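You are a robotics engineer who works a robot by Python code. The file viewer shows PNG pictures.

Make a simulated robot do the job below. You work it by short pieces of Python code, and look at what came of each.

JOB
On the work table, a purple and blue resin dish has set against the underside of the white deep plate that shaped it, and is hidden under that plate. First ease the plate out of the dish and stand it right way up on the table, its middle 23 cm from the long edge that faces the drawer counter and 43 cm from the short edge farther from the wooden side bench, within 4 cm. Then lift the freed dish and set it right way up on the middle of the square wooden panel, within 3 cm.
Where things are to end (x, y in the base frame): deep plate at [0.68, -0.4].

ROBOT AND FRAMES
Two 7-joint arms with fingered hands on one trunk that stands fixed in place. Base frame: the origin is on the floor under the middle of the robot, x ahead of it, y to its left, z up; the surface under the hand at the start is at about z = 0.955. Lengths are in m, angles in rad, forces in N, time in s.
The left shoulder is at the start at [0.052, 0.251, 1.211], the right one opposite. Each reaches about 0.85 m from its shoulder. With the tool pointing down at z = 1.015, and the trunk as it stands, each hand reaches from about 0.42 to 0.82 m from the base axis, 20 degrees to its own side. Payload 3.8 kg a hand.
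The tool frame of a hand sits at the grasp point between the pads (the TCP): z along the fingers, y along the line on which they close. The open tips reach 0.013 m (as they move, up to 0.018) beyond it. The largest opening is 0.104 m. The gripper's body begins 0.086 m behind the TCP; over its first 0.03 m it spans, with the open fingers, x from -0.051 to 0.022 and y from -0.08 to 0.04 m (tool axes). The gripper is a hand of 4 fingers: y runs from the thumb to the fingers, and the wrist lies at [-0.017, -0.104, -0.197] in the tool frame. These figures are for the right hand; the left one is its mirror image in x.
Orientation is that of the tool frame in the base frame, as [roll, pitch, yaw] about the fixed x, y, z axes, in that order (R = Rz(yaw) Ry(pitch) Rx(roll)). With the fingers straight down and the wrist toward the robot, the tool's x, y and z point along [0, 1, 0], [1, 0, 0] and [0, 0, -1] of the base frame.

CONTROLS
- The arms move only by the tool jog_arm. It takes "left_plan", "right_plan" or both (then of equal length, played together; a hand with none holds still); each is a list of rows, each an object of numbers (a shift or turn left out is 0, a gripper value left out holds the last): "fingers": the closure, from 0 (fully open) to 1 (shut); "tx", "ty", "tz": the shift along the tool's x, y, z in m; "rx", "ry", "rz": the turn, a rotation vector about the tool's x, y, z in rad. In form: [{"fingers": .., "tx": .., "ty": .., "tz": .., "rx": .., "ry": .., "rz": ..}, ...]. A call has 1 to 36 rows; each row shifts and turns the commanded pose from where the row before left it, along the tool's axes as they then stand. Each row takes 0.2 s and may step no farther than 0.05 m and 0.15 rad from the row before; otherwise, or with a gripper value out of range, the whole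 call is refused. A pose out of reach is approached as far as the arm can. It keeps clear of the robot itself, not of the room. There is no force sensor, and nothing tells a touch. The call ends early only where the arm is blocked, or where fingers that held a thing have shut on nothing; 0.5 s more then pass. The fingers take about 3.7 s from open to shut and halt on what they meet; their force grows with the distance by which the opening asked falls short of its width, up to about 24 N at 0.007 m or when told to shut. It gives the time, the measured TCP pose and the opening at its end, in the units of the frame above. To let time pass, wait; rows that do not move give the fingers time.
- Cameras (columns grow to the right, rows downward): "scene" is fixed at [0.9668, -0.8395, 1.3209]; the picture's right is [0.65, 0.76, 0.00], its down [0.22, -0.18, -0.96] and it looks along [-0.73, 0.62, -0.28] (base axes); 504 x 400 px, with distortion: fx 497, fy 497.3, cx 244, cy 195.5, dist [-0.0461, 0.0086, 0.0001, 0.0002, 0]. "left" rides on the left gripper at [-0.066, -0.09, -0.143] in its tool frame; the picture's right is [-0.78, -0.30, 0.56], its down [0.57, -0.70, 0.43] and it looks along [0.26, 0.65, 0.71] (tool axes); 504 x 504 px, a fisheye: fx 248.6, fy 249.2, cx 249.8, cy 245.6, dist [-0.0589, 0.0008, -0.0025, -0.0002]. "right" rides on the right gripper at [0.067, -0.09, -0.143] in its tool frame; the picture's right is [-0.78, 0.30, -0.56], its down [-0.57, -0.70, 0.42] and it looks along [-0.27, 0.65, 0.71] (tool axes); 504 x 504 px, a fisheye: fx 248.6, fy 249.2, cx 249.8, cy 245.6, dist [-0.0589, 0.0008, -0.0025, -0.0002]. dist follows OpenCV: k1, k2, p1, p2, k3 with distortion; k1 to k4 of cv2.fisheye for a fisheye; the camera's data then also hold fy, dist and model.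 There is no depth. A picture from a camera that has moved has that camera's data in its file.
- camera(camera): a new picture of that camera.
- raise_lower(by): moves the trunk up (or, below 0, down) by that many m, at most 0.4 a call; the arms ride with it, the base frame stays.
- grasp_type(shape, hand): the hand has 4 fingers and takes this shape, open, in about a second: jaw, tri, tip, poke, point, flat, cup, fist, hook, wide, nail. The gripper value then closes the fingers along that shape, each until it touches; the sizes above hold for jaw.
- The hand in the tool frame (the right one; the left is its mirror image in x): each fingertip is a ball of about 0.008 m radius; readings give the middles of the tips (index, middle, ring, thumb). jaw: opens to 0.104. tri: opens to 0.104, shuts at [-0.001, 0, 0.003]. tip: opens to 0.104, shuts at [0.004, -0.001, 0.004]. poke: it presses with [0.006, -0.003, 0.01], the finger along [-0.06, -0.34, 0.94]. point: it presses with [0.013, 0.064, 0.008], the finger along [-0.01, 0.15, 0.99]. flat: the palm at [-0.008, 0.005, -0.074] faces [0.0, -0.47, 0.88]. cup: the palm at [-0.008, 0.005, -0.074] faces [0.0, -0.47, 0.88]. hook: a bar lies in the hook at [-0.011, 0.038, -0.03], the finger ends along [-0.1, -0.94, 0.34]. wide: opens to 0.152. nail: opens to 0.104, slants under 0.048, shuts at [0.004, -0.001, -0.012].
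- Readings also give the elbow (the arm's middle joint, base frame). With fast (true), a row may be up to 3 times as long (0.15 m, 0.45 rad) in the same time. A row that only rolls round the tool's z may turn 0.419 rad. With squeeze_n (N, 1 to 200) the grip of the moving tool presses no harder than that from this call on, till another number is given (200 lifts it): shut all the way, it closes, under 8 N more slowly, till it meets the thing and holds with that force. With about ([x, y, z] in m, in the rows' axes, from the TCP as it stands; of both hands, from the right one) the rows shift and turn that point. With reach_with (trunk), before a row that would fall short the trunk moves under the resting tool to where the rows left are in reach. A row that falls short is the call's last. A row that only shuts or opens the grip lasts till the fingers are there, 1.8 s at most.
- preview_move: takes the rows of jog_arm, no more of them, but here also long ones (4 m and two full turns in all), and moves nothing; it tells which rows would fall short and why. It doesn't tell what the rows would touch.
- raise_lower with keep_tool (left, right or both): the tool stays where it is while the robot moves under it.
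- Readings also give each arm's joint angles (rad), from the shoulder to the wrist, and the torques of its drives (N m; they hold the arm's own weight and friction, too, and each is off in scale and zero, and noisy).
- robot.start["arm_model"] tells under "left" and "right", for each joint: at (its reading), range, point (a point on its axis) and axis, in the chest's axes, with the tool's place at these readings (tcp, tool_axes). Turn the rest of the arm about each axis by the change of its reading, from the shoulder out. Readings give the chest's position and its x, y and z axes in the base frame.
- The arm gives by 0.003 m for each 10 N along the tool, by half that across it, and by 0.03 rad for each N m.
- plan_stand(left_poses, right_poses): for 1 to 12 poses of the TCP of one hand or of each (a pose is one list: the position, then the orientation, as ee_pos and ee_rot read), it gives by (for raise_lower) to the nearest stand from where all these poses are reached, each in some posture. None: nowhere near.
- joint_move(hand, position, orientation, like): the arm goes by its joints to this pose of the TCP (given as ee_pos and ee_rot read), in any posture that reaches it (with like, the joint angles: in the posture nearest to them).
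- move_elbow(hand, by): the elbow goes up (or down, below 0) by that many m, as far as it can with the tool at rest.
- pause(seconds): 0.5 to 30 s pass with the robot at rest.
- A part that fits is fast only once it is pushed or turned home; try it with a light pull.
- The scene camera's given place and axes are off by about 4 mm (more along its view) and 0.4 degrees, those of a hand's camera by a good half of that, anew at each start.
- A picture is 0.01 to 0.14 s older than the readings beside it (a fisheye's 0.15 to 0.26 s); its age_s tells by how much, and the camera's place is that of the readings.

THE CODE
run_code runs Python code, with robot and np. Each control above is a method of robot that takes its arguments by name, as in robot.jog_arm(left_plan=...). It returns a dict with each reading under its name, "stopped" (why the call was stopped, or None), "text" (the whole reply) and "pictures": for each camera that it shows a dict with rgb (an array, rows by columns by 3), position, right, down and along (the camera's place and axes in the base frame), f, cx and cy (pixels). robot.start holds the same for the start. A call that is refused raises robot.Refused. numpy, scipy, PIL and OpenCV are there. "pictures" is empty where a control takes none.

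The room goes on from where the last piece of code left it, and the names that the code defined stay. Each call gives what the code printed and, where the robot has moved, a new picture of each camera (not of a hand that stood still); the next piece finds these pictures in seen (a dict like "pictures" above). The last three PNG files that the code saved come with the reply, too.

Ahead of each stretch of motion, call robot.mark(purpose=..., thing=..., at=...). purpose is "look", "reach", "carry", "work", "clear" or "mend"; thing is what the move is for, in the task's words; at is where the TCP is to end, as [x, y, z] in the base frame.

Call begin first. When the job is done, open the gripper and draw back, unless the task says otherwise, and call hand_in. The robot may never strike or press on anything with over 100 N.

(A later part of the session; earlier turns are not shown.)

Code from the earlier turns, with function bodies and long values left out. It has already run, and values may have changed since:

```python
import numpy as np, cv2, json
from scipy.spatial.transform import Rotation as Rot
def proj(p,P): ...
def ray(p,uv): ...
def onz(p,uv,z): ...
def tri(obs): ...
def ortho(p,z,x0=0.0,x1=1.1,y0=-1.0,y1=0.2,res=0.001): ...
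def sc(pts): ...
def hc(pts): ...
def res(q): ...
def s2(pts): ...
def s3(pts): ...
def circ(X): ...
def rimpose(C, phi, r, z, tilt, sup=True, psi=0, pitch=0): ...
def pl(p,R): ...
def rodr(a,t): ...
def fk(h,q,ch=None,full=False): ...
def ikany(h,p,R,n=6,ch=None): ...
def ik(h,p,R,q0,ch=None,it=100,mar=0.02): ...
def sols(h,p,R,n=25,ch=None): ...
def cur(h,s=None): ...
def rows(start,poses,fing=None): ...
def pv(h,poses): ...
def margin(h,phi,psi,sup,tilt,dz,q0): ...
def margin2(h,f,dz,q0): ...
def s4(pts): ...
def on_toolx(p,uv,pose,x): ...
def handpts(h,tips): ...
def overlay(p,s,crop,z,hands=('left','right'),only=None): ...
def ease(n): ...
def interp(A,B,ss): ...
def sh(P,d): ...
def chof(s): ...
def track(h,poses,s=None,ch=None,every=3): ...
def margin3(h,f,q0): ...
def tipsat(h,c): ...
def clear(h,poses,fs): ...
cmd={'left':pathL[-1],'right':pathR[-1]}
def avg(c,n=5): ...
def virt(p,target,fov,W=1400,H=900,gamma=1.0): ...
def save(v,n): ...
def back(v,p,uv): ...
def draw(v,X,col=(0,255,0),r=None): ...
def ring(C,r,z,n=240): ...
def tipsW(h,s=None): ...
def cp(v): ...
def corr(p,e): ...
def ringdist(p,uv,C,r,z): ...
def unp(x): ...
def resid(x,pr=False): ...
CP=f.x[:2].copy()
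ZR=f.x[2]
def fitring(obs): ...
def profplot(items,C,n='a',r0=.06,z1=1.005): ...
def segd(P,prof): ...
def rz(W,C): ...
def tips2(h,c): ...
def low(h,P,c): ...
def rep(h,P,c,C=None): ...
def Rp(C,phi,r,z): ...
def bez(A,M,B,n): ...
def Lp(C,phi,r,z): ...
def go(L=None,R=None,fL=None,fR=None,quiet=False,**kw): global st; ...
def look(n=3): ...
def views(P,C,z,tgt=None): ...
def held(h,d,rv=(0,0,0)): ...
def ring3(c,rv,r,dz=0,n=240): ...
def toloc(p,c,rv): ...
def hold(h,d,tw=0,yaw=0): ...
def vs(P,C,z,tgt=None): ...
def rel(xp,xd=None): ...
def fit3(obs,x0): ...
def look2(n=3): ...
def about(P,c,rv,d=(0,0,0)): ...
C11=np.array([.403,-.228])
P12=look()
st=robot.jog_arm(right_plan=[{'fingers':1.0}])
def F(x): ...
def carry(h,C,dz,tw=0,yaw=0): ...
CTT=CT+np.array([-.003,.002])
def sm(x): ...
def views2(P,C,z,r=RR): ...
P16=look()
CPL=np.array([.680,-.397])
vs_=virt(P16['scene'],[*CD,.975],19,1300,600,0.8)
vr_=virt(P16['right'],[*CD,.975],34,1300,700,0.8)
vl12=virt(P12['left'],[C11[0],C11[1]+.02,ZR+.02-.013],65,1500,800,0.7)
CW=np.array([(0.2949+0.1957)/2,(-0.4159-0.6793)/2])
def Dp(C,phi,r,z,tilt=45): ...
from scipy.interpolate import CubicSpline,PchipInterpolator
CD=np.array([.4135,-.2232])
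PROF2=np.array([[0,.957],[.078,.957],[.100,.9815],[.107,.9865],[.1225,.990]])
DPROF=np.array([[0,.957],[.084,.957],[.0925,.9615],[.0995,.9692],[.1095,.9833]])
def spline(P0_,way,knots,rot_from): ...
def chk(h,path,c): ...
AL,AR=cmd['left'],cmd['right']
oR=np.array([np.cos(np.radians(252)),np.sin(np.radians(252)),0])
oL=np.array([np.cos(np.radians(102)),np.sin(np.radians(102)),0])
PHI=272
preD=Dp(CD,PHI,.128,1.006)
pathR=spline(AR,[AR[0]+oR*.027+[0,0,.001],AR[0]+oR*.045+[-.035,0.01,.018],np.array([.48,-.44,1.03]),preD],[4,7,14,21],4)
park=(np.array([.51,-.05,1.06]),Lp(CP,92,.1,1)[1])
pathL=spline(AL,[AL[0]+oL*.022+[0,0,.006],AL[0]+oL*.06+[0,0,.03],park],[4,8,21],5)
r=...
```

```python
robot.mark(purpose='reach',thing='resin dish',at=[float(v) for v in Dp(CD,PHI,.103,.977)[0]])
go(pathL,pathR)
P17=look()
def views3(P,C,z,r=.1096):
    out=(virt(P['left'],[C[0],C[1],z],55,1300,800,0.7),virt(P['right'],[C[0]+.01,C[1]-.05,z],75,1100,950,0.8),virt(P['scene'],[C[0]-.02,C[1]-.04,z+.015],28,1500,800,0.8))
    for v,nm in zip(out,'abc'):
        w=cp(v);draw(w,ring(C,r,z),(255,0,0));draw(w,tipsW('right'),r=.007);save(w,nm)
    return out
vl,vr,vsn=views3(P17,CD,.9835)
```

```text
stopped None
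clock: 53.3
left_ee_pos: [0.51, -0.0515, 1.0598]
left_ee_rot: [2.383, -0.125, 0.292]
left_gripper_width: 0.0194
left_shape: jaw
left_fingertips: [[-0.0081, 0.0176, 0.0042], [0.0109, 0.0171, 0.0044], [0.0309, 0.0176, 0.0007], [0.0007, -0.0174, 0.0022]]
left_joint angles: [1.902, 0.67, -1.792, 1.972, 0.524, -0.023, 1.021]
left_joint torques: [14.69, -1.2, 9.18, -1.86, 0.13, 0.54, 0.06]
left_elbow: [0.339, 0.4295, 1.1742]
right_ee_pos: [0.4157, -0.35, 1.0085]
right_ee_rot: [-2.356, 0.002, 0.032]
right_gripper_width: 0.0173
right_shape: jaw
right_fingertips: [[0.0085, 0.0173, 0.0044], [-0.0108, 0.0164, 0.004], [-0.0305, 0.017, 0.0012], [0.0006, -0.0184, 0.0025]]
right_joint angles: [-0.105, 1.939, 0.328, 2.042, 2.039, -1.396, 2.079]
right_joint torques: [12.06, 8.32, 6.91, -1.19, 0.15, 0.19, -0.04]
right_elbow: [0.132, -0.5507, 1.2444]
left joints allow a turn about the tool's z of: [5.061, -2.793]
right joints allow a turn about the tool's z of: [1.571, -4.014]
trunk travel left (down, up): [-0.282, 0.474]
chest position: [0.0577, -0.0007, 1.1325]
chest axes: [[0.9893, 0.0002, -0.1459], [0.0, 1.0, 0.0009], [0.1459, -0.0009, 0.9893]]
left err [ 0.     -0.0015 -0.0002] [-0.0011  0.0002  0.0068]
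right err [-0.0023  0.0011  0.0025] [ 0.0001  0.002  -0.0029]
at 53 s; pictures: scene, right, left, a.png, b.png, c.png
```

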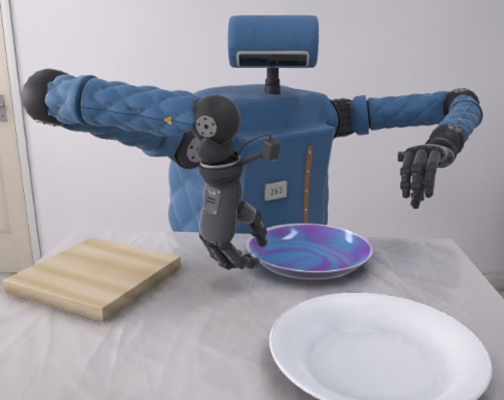

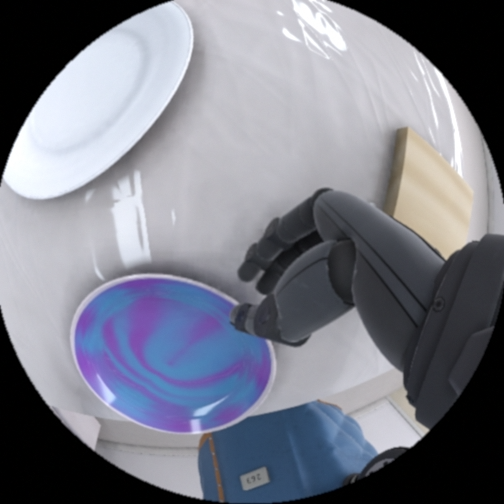

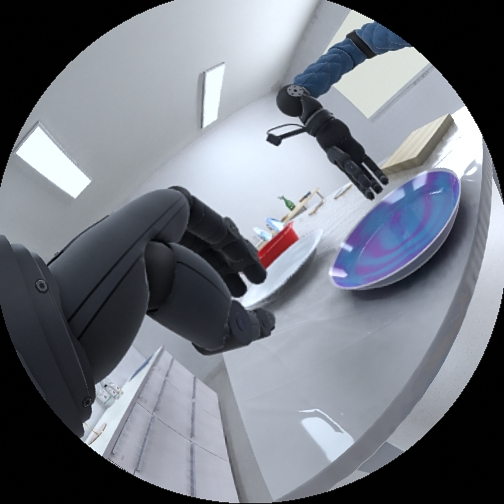

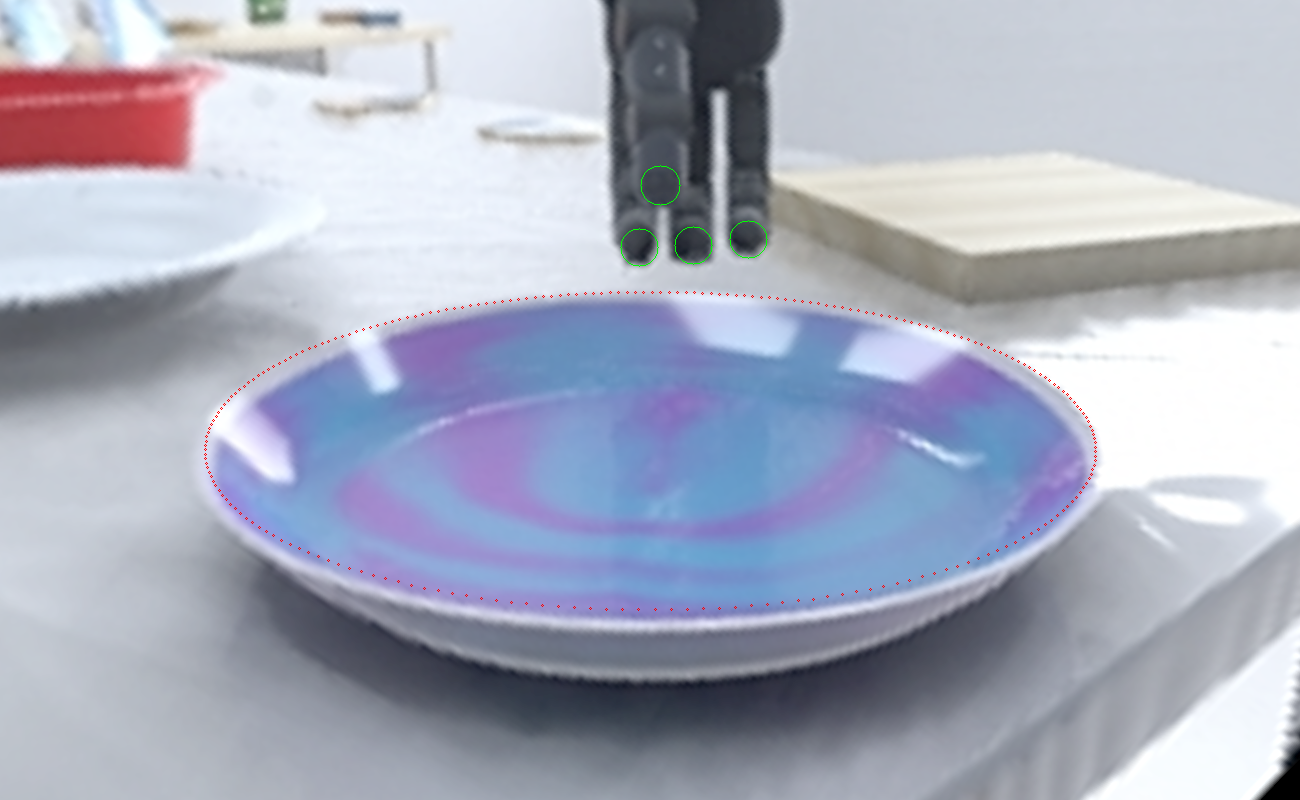

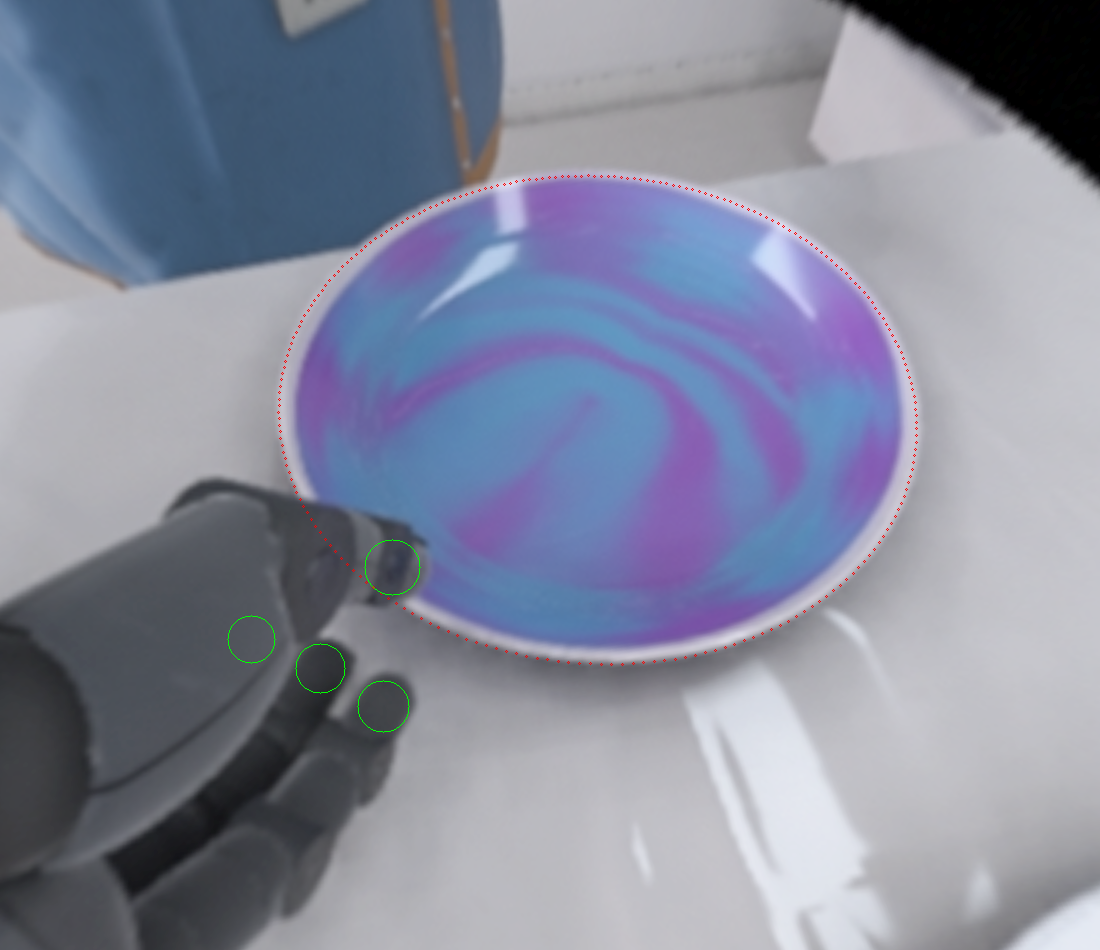

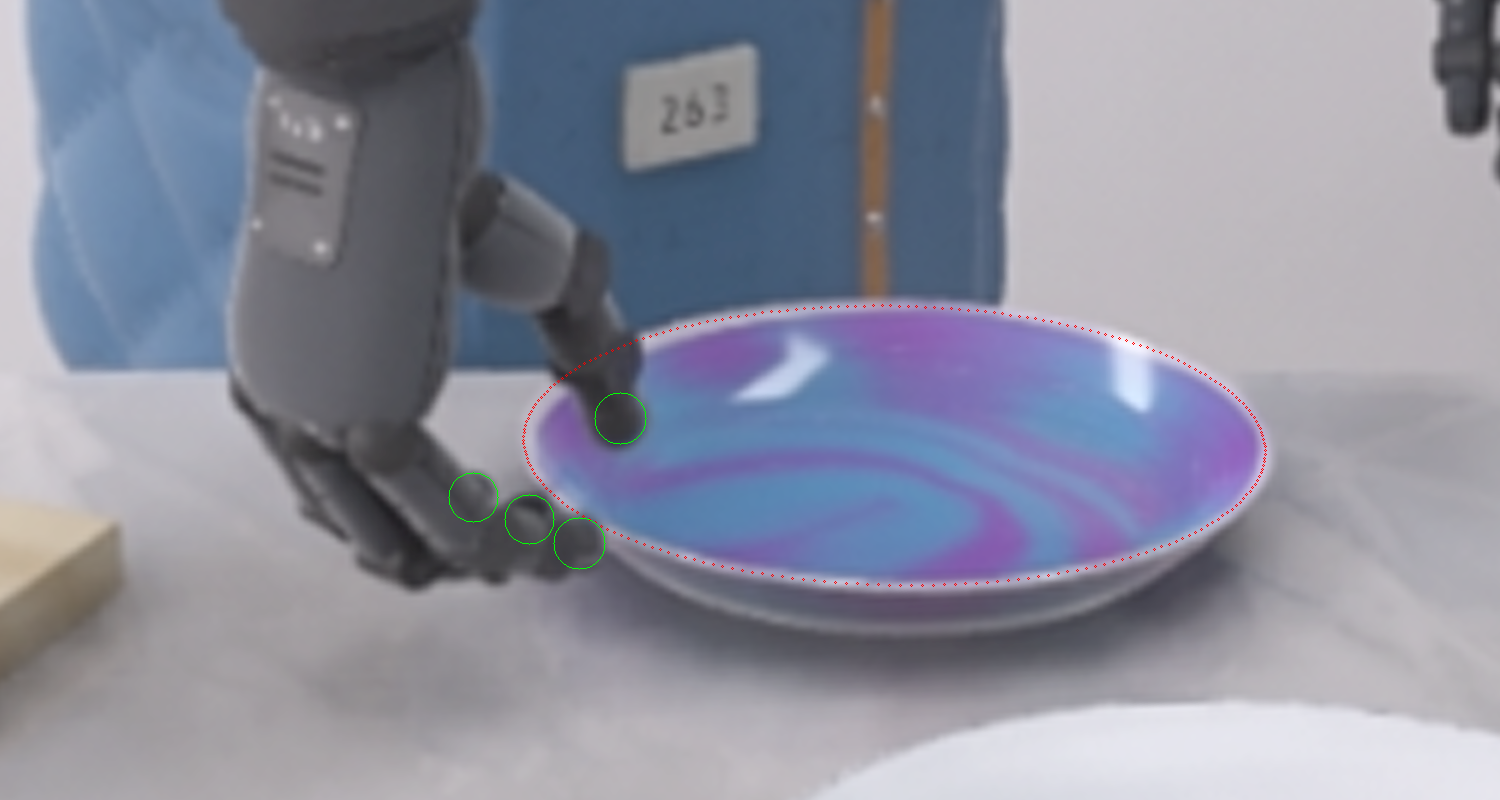

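```python
CD=np.array([.4138,-.2224])
gD=Dp(CD,PHI,.1058,.9745)
n=9;path=interp(cmd['right'],gD,ease(n));fs=[.83,.83,.83,.87,.87,.90,.93,.93,.93]
for P,c in zip(path,fs):
    P=sh(P,[0,.001,.0018]);q=rz(P[0]+tips2('right',c)@P[1].T,CD);print(c,q[:,0],q[:,1],((segd(q,DPROF)-.008)*1000).round(1),round((low('right',P,c)-.955)*1000,1))
go(None,path,None,fs)
P18=look();vl,vr,vsn=views3(P18,CD,.9835)
print(rz(tipsW('right'),CD).T)
```

```text
0.83 [0.1364 0.1366 0.1419 0.1124] [0.992  0.992  0.9946 1.0168] [20.3 20.5 26.3 25.6] 28.7
0.83 [0.1341 0.1344 0.1397 0.1101] [0.9888 0.9888 0.9915 1.0137] [17.3 17.5 23.3 22.4] 25.6
0.83 [0.1308 0.131  0.1364 0.1067] [0.9842 0.9842 0.9869 1.009 ] [13.3 13.6 19.1 17.9] 21.0
0.87 [0.1259 0.1262 0.1316 0.1048] [0.981  0.981  0.9837 1.0029] [ 8.6  8.8 14.1 12.2] 17.8
0.87 [0.1225 0.1228 0.1283 0.1014] [0.9764 0.9764 0.979  0.9982] [ 6.7  7.  11.3  9. ] 13.2
0.9 [0.118  0.1183 0.1239 0.0991] [0.9728 0.9728 0.9754 0.9925] [5.  5.2 8.4 5.9] 9.6
0.93 [0.1135 0.1138 0.1196 0.0968] [0.9693 0.9693 0.9719 0.9868] [3.4 3.6 6.8 4.3] 6.1
0.93 [0.1113 0.1116 0.1174 0.0946] [0.9662 0.9662 0.9688 0.9837] [3.3 3.6 6.8 4.4] 3.0
0.93 [0.1105 0.1108 0.1167 0.0938] [0.9652 0.9652 0.9678 0.9826] [3.3 3.6 6.8 4.4] 2.0
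stopped None
clock: 55.6
left_ee_pos: [0.51, -0.0513, 1.0597]
left_ee_rot: [2.383, -0.125, 0.292]
left_gripper_width: 0.0194
left_shape: jaw
left_fingertips: [[-0.0081, 0.0176, 0.0042], [0.0109, 0.0171, 0.0044], [0.0309, 0.0176, 0.0007], [0.0007, -0.0174, 0.0022]]
left_joint angles: [1.902, 0.67, -1.791, 1.972, 0.522, -0.023, 1.019]
left_joint torques: [15.26, -0.77, 9.8, -1.62, 0.03, 0.52, -0.07]
left_elbow: [0.339, 0.4283, 1.1772]
right_ee_pos: [0.4151, -0.3278, 0.9783]
right_ee_rot: [-2.356, 0.002, 0.032]
right_gripper_width: 0.0077
right_shape: jaw
right_fingertips: [[0.0074, 0.0071, 0.0015], [-0.0109, 0.0088, 0.0022], [-0.029, 0.0071, -0.0003], [0.0002, -0.0079, 0.0016]]
right_joint angles: [-0.199, 1.974, 0.332, 2.107, 2.002, -1.272, 2.143]
right_joint torques: [11.66, 7.97, 5.57, -0.74, 0.03, -0.05, -0.07]
right_elbow: [0.1459, -0.5401, 1.2483]
right joints allow a turn about the tool's z of: [1.571, -4.887]
trunk travel left (down, up): [-0.282, 0.474]
chest position: [0.0575, -0.0005, 1.1326]
chest axes: [[0.9893, 0.0001, -0.1457], [0.0, 1.0, 0.0007], [0.1457, -0.0007, 0.9893]]
left err [ 0.     -0.0013 -0.0003] [-0.0011  0.0002  0.0068]
right err [-0.0024  0.0003  0.0038] [ 0.0001  0.002  -0.0029]
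[[0.1095 0.1108 0.1149 0.0987]
 [0.9722 0.9705 0.9735 0.9828]]
at 56 s; pictures: scene, right, a.png, b.png, c.png
```

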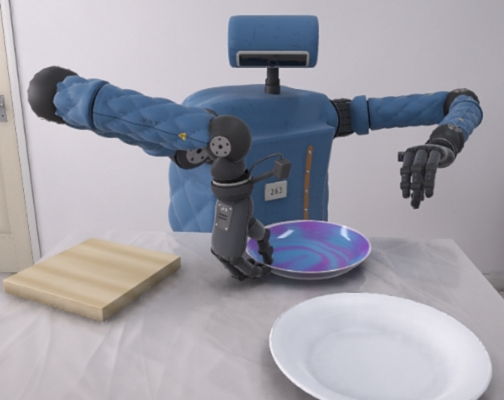

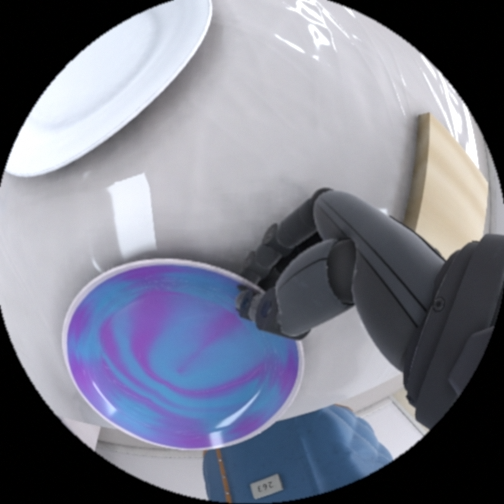

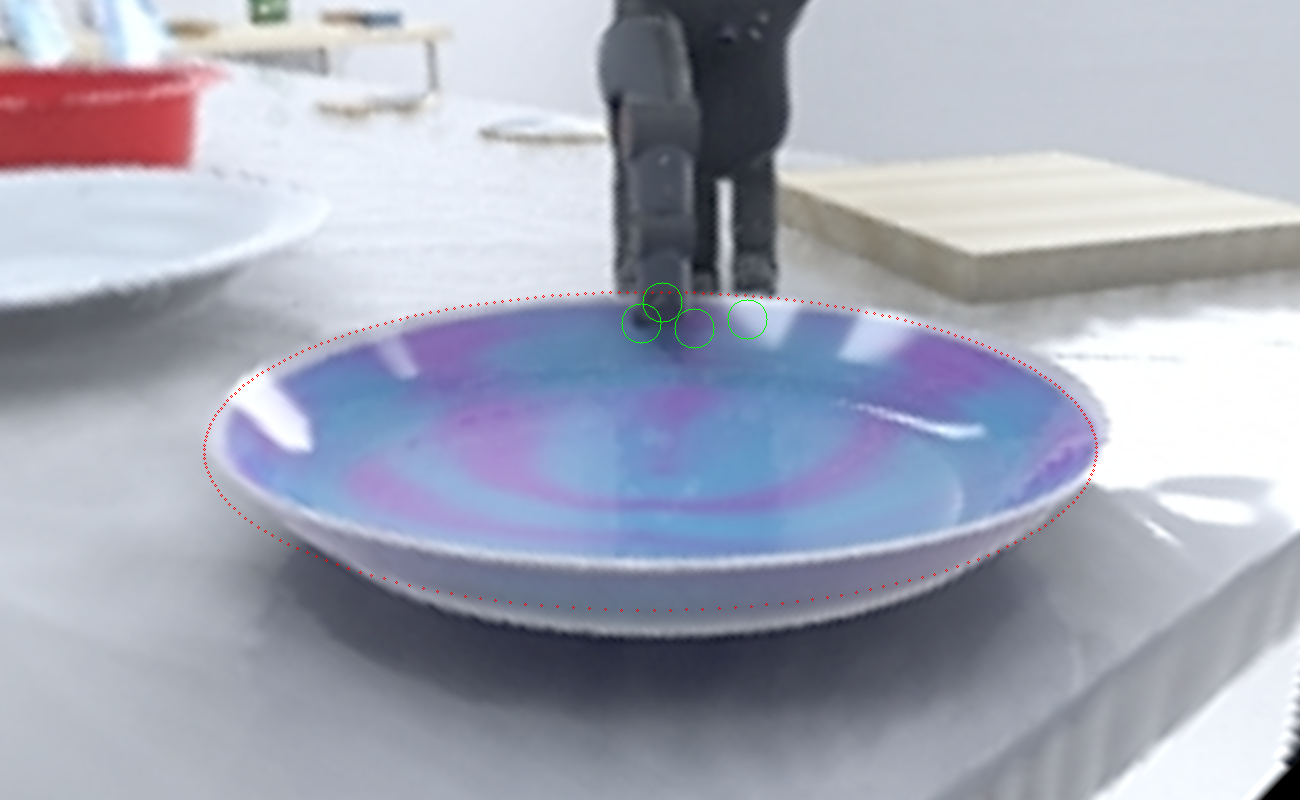

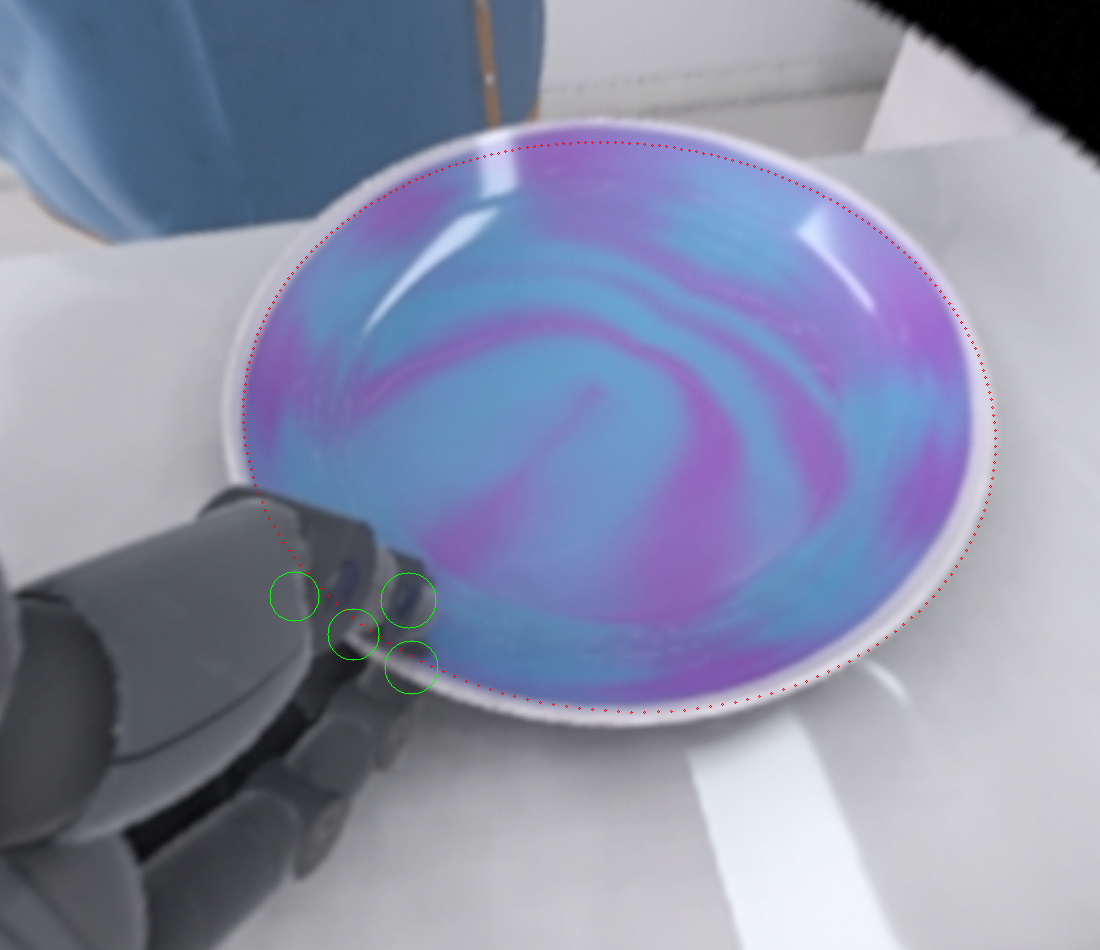

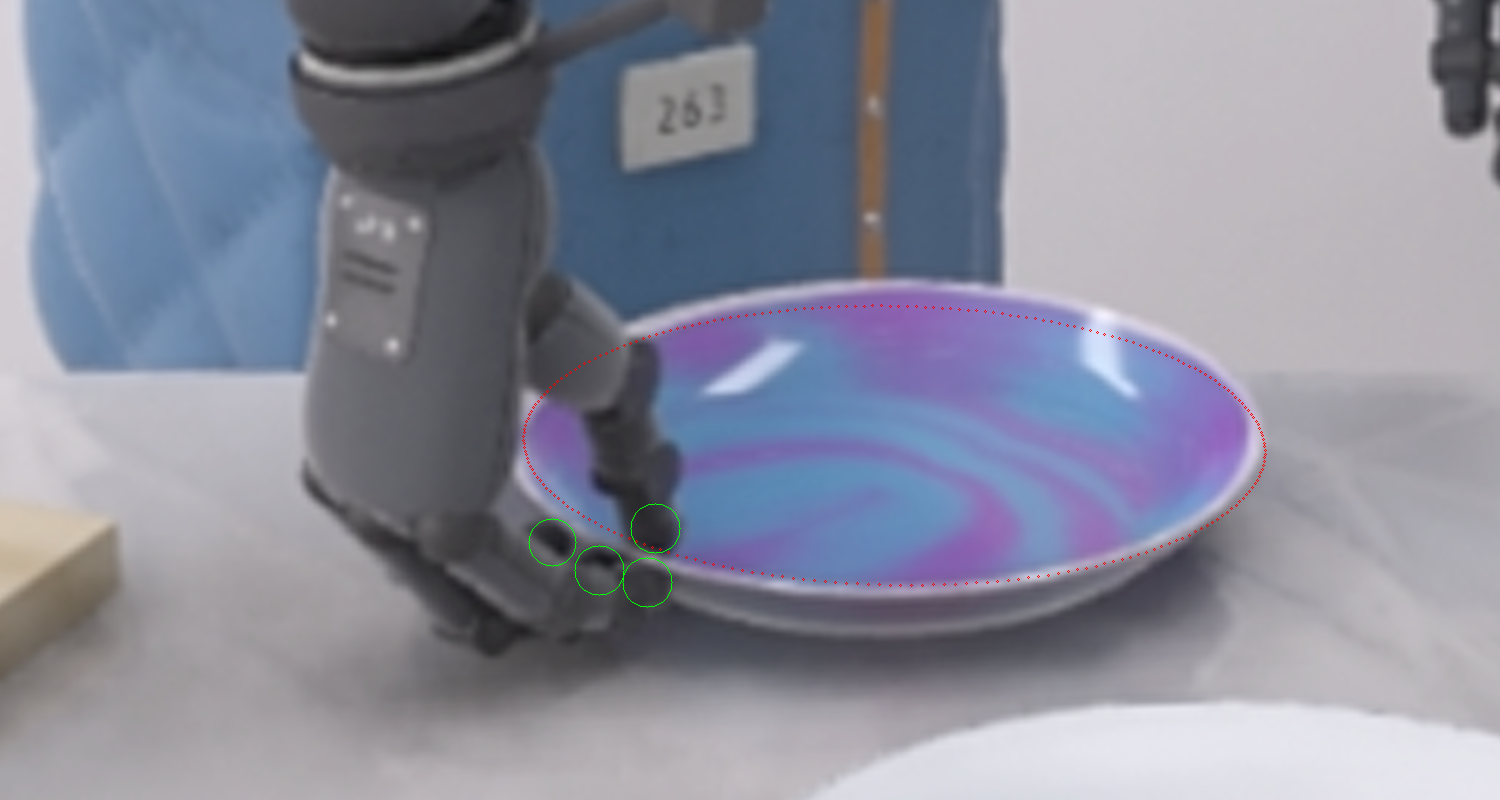

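```python
RD=.109
xd=fit3([(vr,[(219,415),(255,285),(350,190),(470,133),(610,117),(780,150),(900,225),(975,330),(996,440),(945,600),(800,700),(620,728),(480,698)],RD,0,.002),
(vsn,[(700,303),(900,277),(1050,291),(1200,350),(1264,430),(1200,528),(512,445)],RD,0,.002),
(vl,[(450,313),(650,291),(210,420),(1113,422)],RD,0,.002),(vl,[(400,552),(650,573),(900,556)],RD,0,.0015)],np.r_[CD,.987,0.05,0])
def reld(xd):
    Q=Rot.from_rotvec([xd[3],xd[4],0]);W=Q.inv().apply(tipsW('right')-xd[:3])+[0,0,.983];q=rz(W,np.zeros(2));u=np.array([-.6,-.8])
    print('r',q[:,0],'z',q[:,1],'depth from rim',((q-[.1102,.9846])@u*1000).round(1))
reld(xd)
P=look(8)
save(np.hstack([virt(P['scene'],tipsW('right')[0]+[0.0,0.0,0.005],7,900,800,0.6)['rgb'],virt(P['right'],tipsW('right')[0],25,900,800,0.6)['rgb']]),'c')
```

```text
[ 0.4124 -0.2243  0.9864  0.0444  0.0245] tilt [2.5421 1.4062] [ 2.1  1.6  0.2  0.5  0.2  0.9  0.6 -0.  -0.3  2.1  1.5  0.6 -0.9 -1.9  0.1  0.8 -0.   0.6 -0.4 -0.3 -1.  -0.1 -0.2  0.8  0.   0.2  1.9]
r [0.1082 0.1094 0.1131 0.0968] z [0.9738 0.9718 0.9744 0.9837] depth from rim [ 9.8 10.8  6.4  8.7]
at 56 s; pictures: c.png
```

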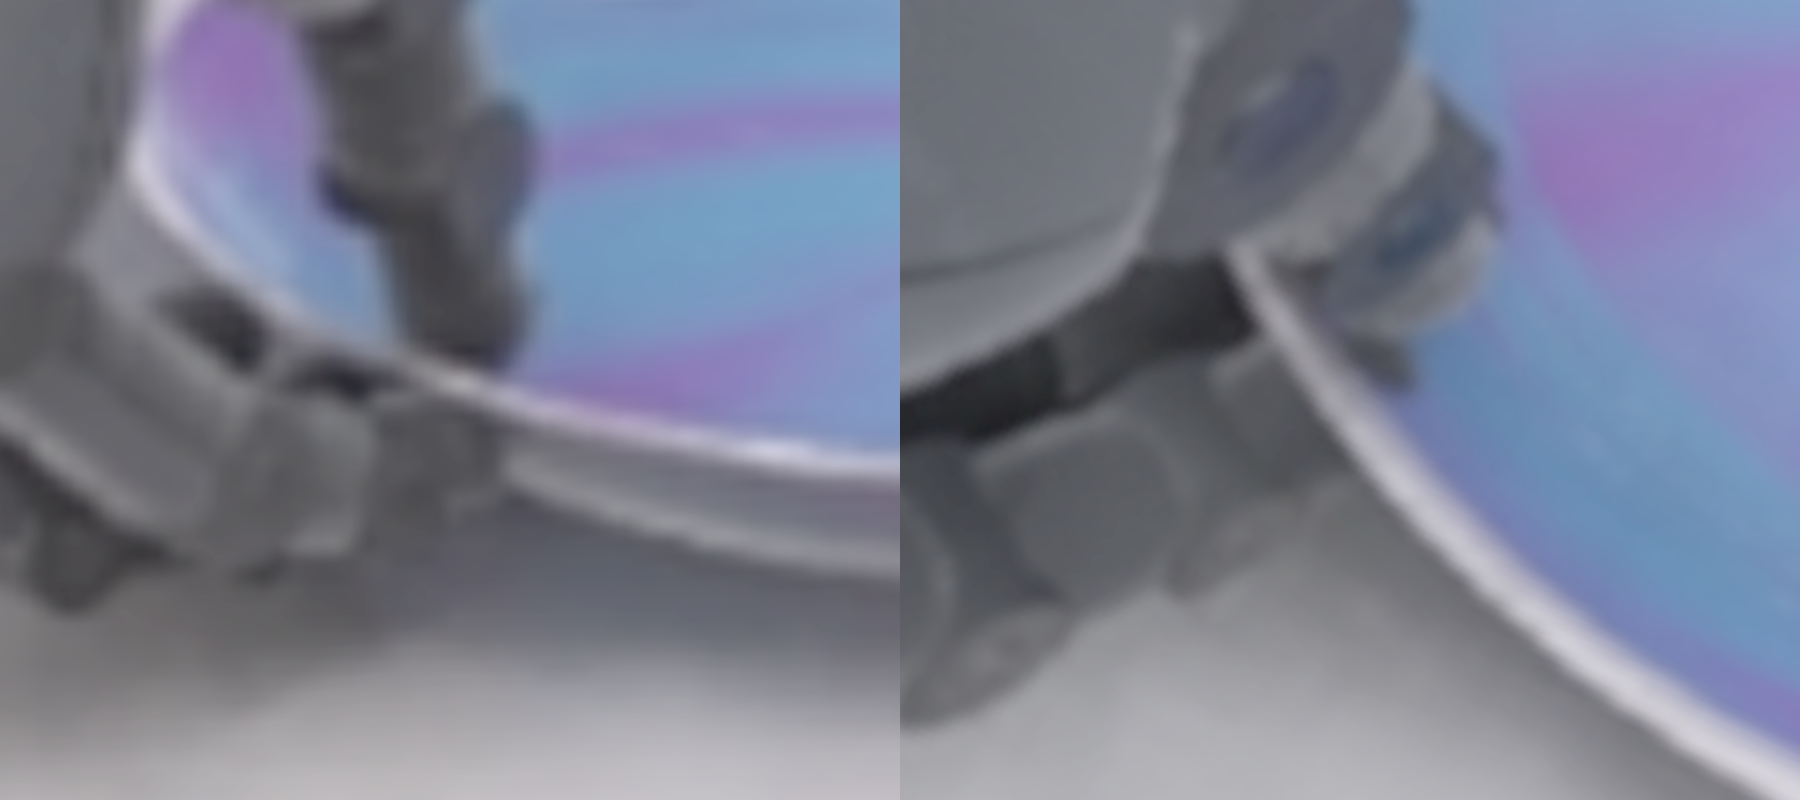

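```python
st=robot.jog_arm(right_plan=[{'fingers':1.0}]);print(st['stopped'],st['right_gripper_width'],st['right_fingertips'])
robot.mark(purpose='carry',thing='resin dish',at=[float(v) for v in Dp(CW,275,.105,1.0)[0]])
AR=cmd['right'];piv=AR[0]+AR[1]@[0,0,.002]
go(None,[about(AR,piv,AR[1][:,0]*np.radians(5)*s,[0,0,.016*s]) for s in ease(7)])
print(cmd['right'][1][:,2])
P19=look();vl,vr,vsn=views3(P19,CD,.9835+.014)
```

```text
None 0.0061 [[0.0074, 0.0071, 0.0015], [-0.0109, 0.0088, 0.0022], [-0.03, 0.0068, -0.0007], [-0.0004, -0.006, 0.0015]]
stopped None
clock: 58.6
left_ee_pos: [0.51, -0.0516, 1.0597]
left_ee_rot: [2.383, -0.125, 0.292]
left_gripper_width: 0.0194
left_shape: jaw
left_fingertips: [[-0.0081, 0.0176, 0.0042], [0.0109, 0.0171, 0.0044], [0.0309, 0.0176, 0.0007], [0.0007, -0.0174, 0.0022]]
left_joint angles: [1.902, 0.67, -1.791, 1.972, 0.522, -0.023, 1.019]
left_joint torques: [15.13, -0.25, 9.56, -1.03, 0.01, 0.56, -0.04]
left_elbow: [0.339, 0.4283, 1.1772]
right_ee_pos: [0.4153, -0.3278, 0.9916]
right_ee_rot: [-2.27, 0.002, 0.033]
right_gripper_width: 0.0052
right_shape: jaw
right_fingertips: [[0.0069, 0.0061, 0.0032], [-0.0109, 0.0088, 0.0022], [-0.03, 0.0068, -0.0007], [0.0006, -0.0066, 0.0011]]
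right_joint angles: [-0.162, 1.918, 0.335, 2.072, 2.063, -1.309, 2.087]
right_joint torques: [12.14, 8.83, 7.52, -1.17, 0.3, 0.36, -0.07]
right_elbow: [0.1343, -0.5501, 1.2385]
right joints allow a turn about the tool's z of: [1.571, -4.887]
trunk travel left (down, up): [-0.282, 0.474]
chest position: [0.0578, -0.0007, 1.1325]
chest axes: [[0.9893, 0.0001, -0.146], [0.0, 1.0, 0.0009], [0.146, -0.0009, 0.9893]]
left err [ 0.     -0.0016 -0.0003] [-0.0011  0.0002  0.0068]
right err [-0.0022  0.0005  0.0012] [-0.0011  0.002  -0.0019]
[-0.0267  0.7656 -0.6428]
at 59 s; pictures: scene, right, a.png, b.png, c.png
```

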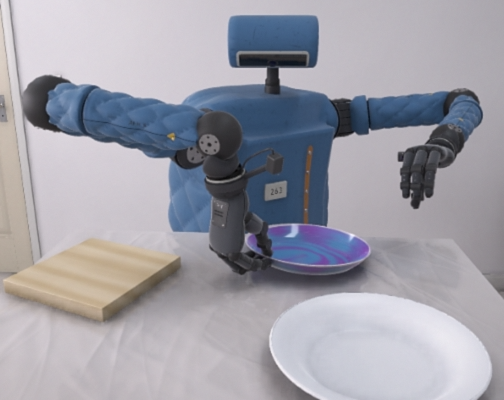

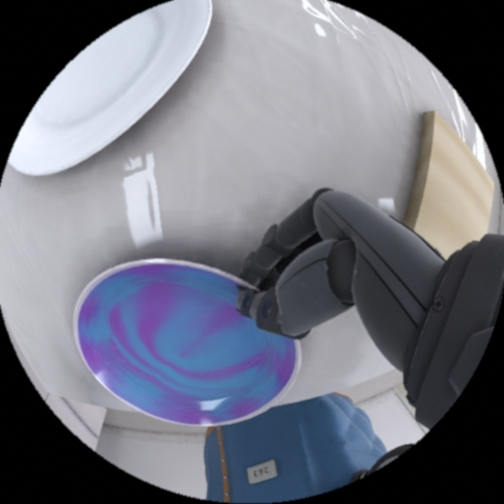

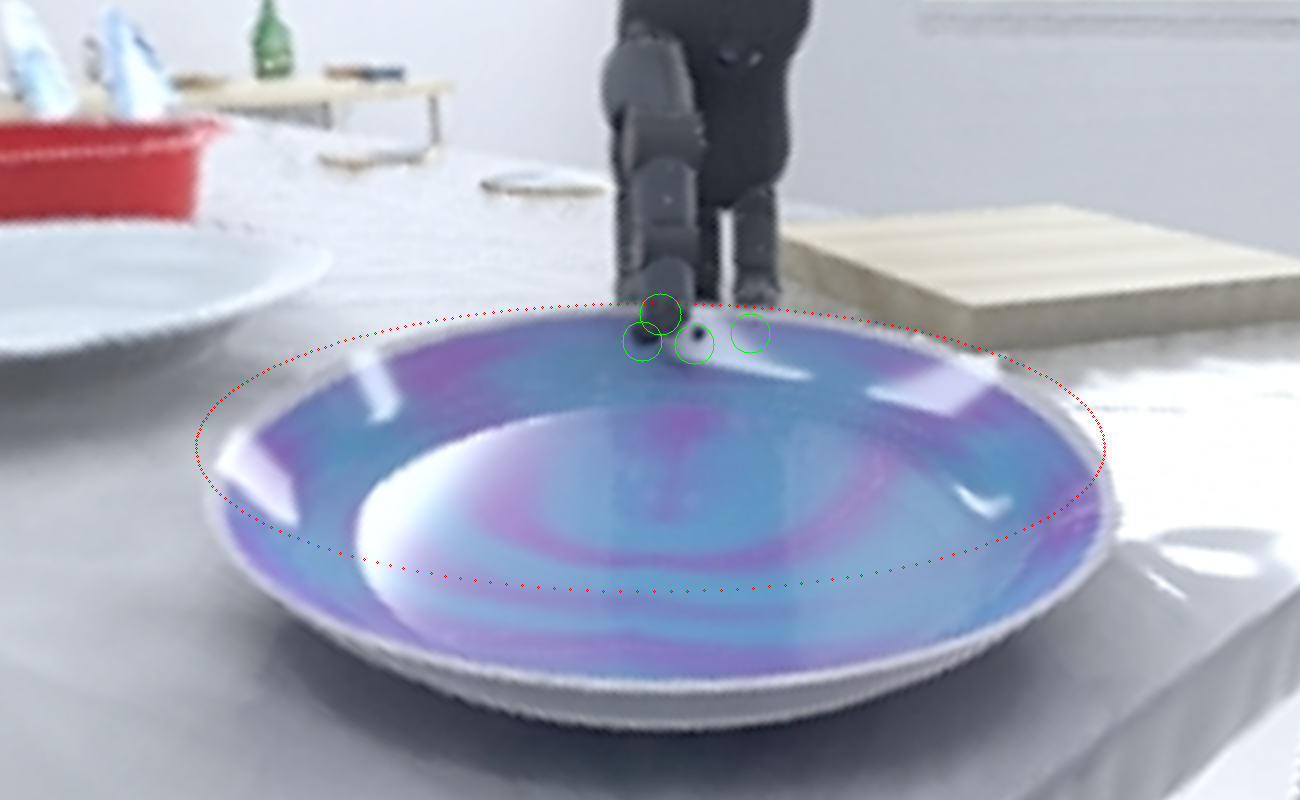

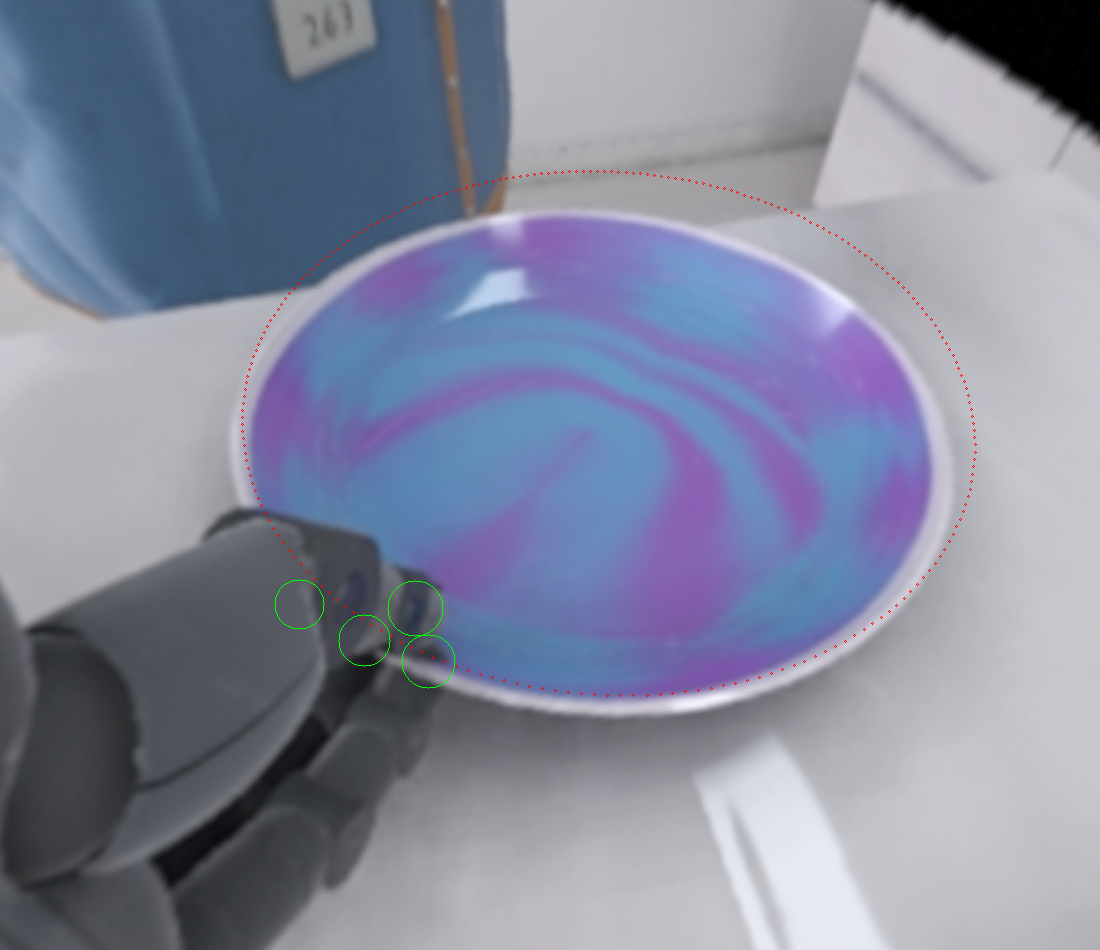

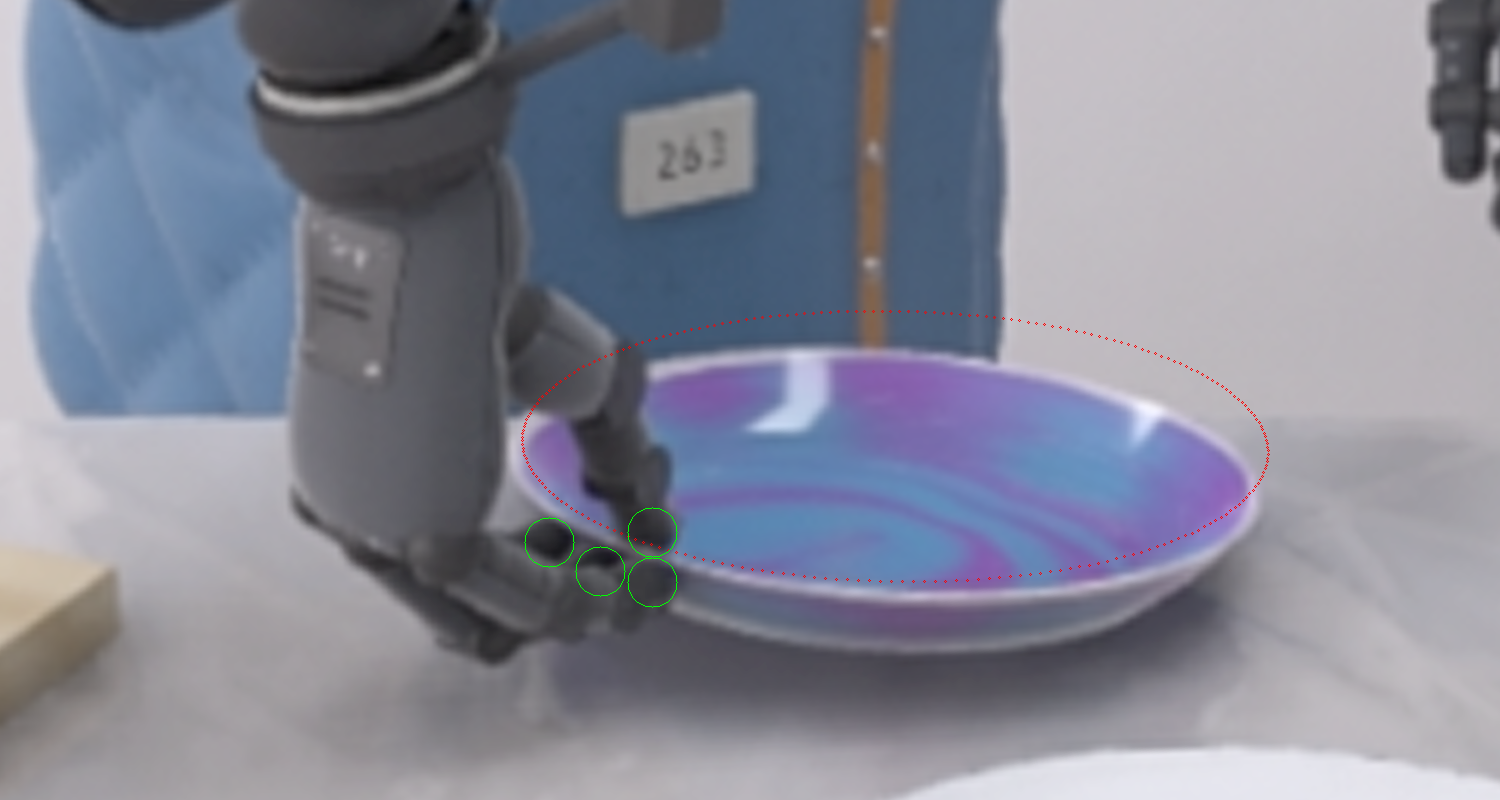

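```python
xd=fit3([(vr,[(228,440),(262,335),(350,262),(460,220),(590,210),(740,240),(860,305),(930,390),(953,480),(910,612),(780,692),(620,718),(480,696)],RD,0,.002),
(vsn,[(700,354),(860,347),(1050,371),(1200,428),(1261,500),(1200,562),(508,440)],RD,0,.002),
(vl,[(450,334),(660,304),(203,510),(1118,510)],RD,0,.002),(vl,[(400,660),(650,694),(900,667)],RD,0,.0015)],np.r_[CD,.99,-0.06,0])
reld(xd);print('lowest',ring3(xd[:3],xd[3:],.085,-.028)[:,2].min())
P=look(8)
save(np.hstack([virt(P['scene'],tipsW('right')[0]+[0.0,0.0,0.005],7,900,800,0.6)['rgb'],virt(P['left'],tipsW('right')[0],12,900,800,0.6)['rgb']]),'c')
```

```text
[ 0.4121 -0.2247  0.9865 -0.0719  0.0063] tilt [-4.1183  0.3627] [ 1.3  1.  -0.8 -0.9 -1.  -0.6  0.4  0.3  0.3  2.3  1.2  0.9  0.5  0.8  1.4  1.6  0.7  0.6 -2.1  0.9 -1.8  0.6  1.1  2.1  0.9  1.1  1.8]
r [0.1045 0.1072 0.1119 0.0985] z [0.974  0.9722 0.9754 0.9854] depth from rim [12.  11.7  6.3  6.4]
lowest 0.9524138726482543
at 59 s; pictures: c.png
```

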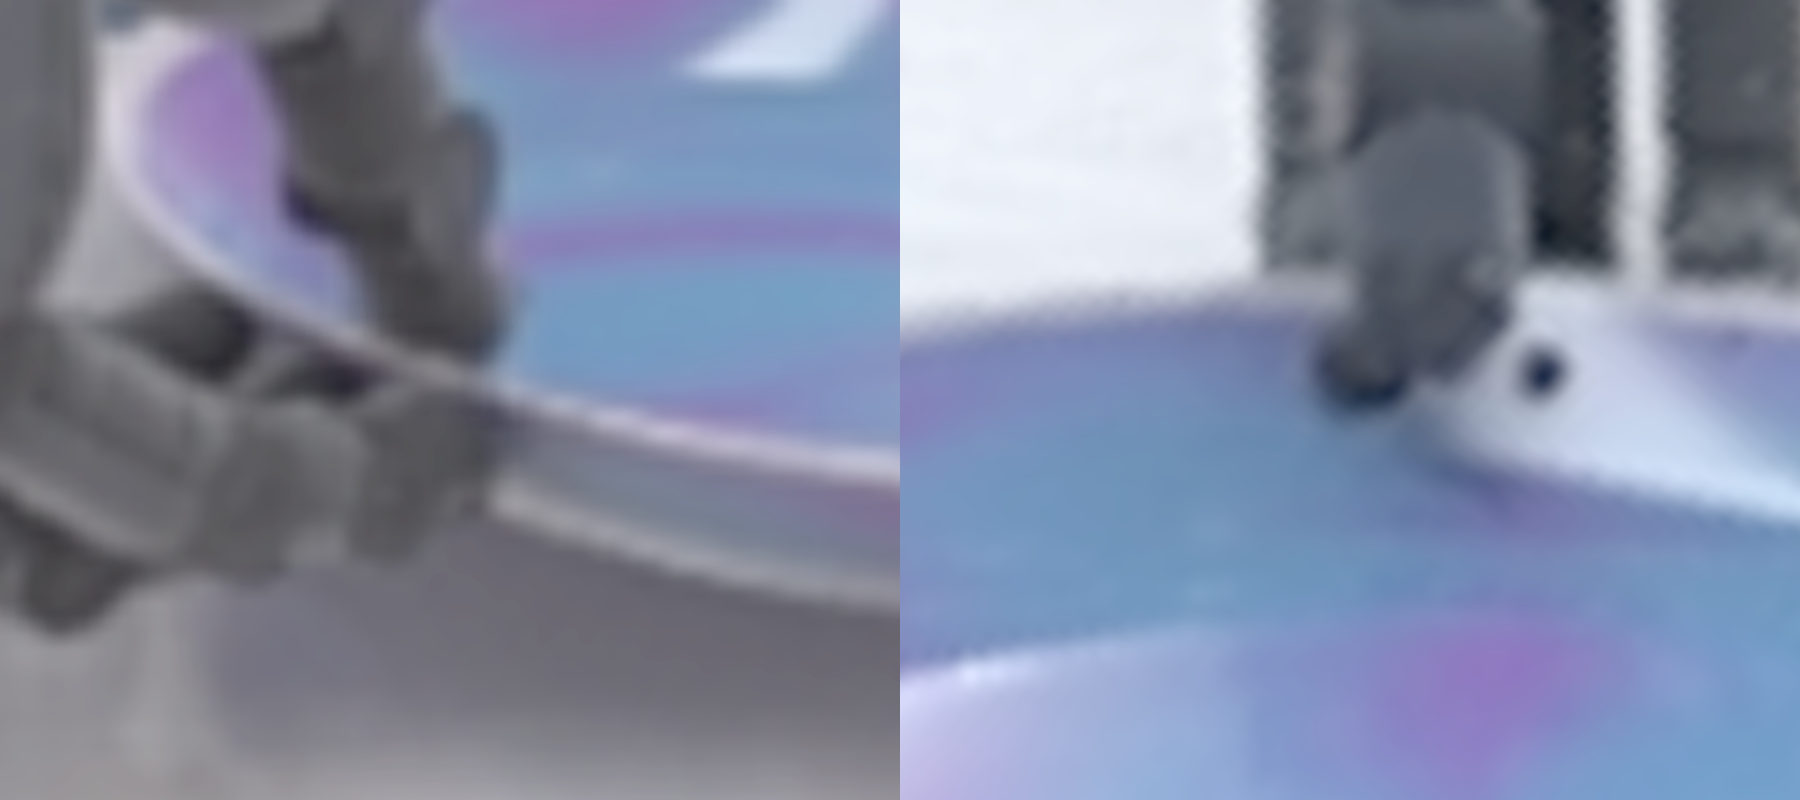

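```python
CD2=np.array([.4135,-.2245])
deep=Dp(CD2,PHI,.0945,.974)
robot.mark(purpose='mend',thing='resin dish',at=[float(v) for v in deep[0]])
dn=sh(gD,[0,0,.002])
path=interp(cmd['right'],dn,ease(5))+[dn]*3+interp(dn,deep,ease(5));fs=[None]*5+[.87]*8
go(None,path,None,fs)
P20=look();vl,vr,vsn=views3(P20,[.412,-.2245],.982)
print(rz(tipsW('right'),[.412,-.2245]).T)
```

```text
stopped None
clock: 61.9
left_ee_pos: [0.5101, -0.0514, 1.0595]
left_ee_rot: [2.38, -0.122, 0.289]
left_gripper_width: 0.0194
left_shape: jaw
left_fingertips: [[-0.0081, 0.0176, 0.0042], [0.0109, 0.0171, 0.0044], [0.0309, 0.0176, 0.0007], [0.0007, -0.0174, 0.0022]]
left_joint angles: [1.902, 0.67, -1.791, 1.97, 0.522, -0.023, 1.019]
left_joint torques: [15.73, -0.24, 9.77, -1.86, -0.02, 0.62, 0.01]
left_elbow: [0.339, 0.4283, 1.1772]
right_ee_pos: [0.415, -0.3191, 0.9784]
right_ee_rot: [-2.363, 0.001, 0.039]
right_gripper_width: 0.0146
right_shape: jaw
right_fingertips: [[0.0075, 0.0103, 0.0031], [-0.0106, 0.0123, 0.0031], [-0.03, 0.0101, 0.0006], [-0.0002, -0.0111, 0.0005]]
right_joint angles: [-0.211, 2.002, 0.342, 2.121, 2.011, -1.25, 2.161]
right_joint torques: [11.51, 7.7, 5.54, 0.0, 0.23, 0.18, -0.03]
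right_elbow: [0.1511, -0.541, 1.258]
right joints allow a turn about the tool's z of: [1.571, -4.887]
trunk travel left (down, up): [-0.282, 0.474]
chest position: [0.0576, -0.0006, 1.1326]
chest axes: [[0.9893, 0.0001, -0.1458], [0.0, 1.0, 0.0007], [0.1458, -0.0007, 0.9893]]
left err [ 0.0001 -0.0014 -0.0005] [-0.0048  0.0022  0.0035]
right err [-0.0018 -0.0002  0.0044] [-0.0068  0.0007  0.0041]
[[0.1    0.1019 0.106  0.0864]
 [0.969  0.9676 0.9709 0.9858]]
at 62 s; pictures: scene, right, a.png, b.png, c.png
```

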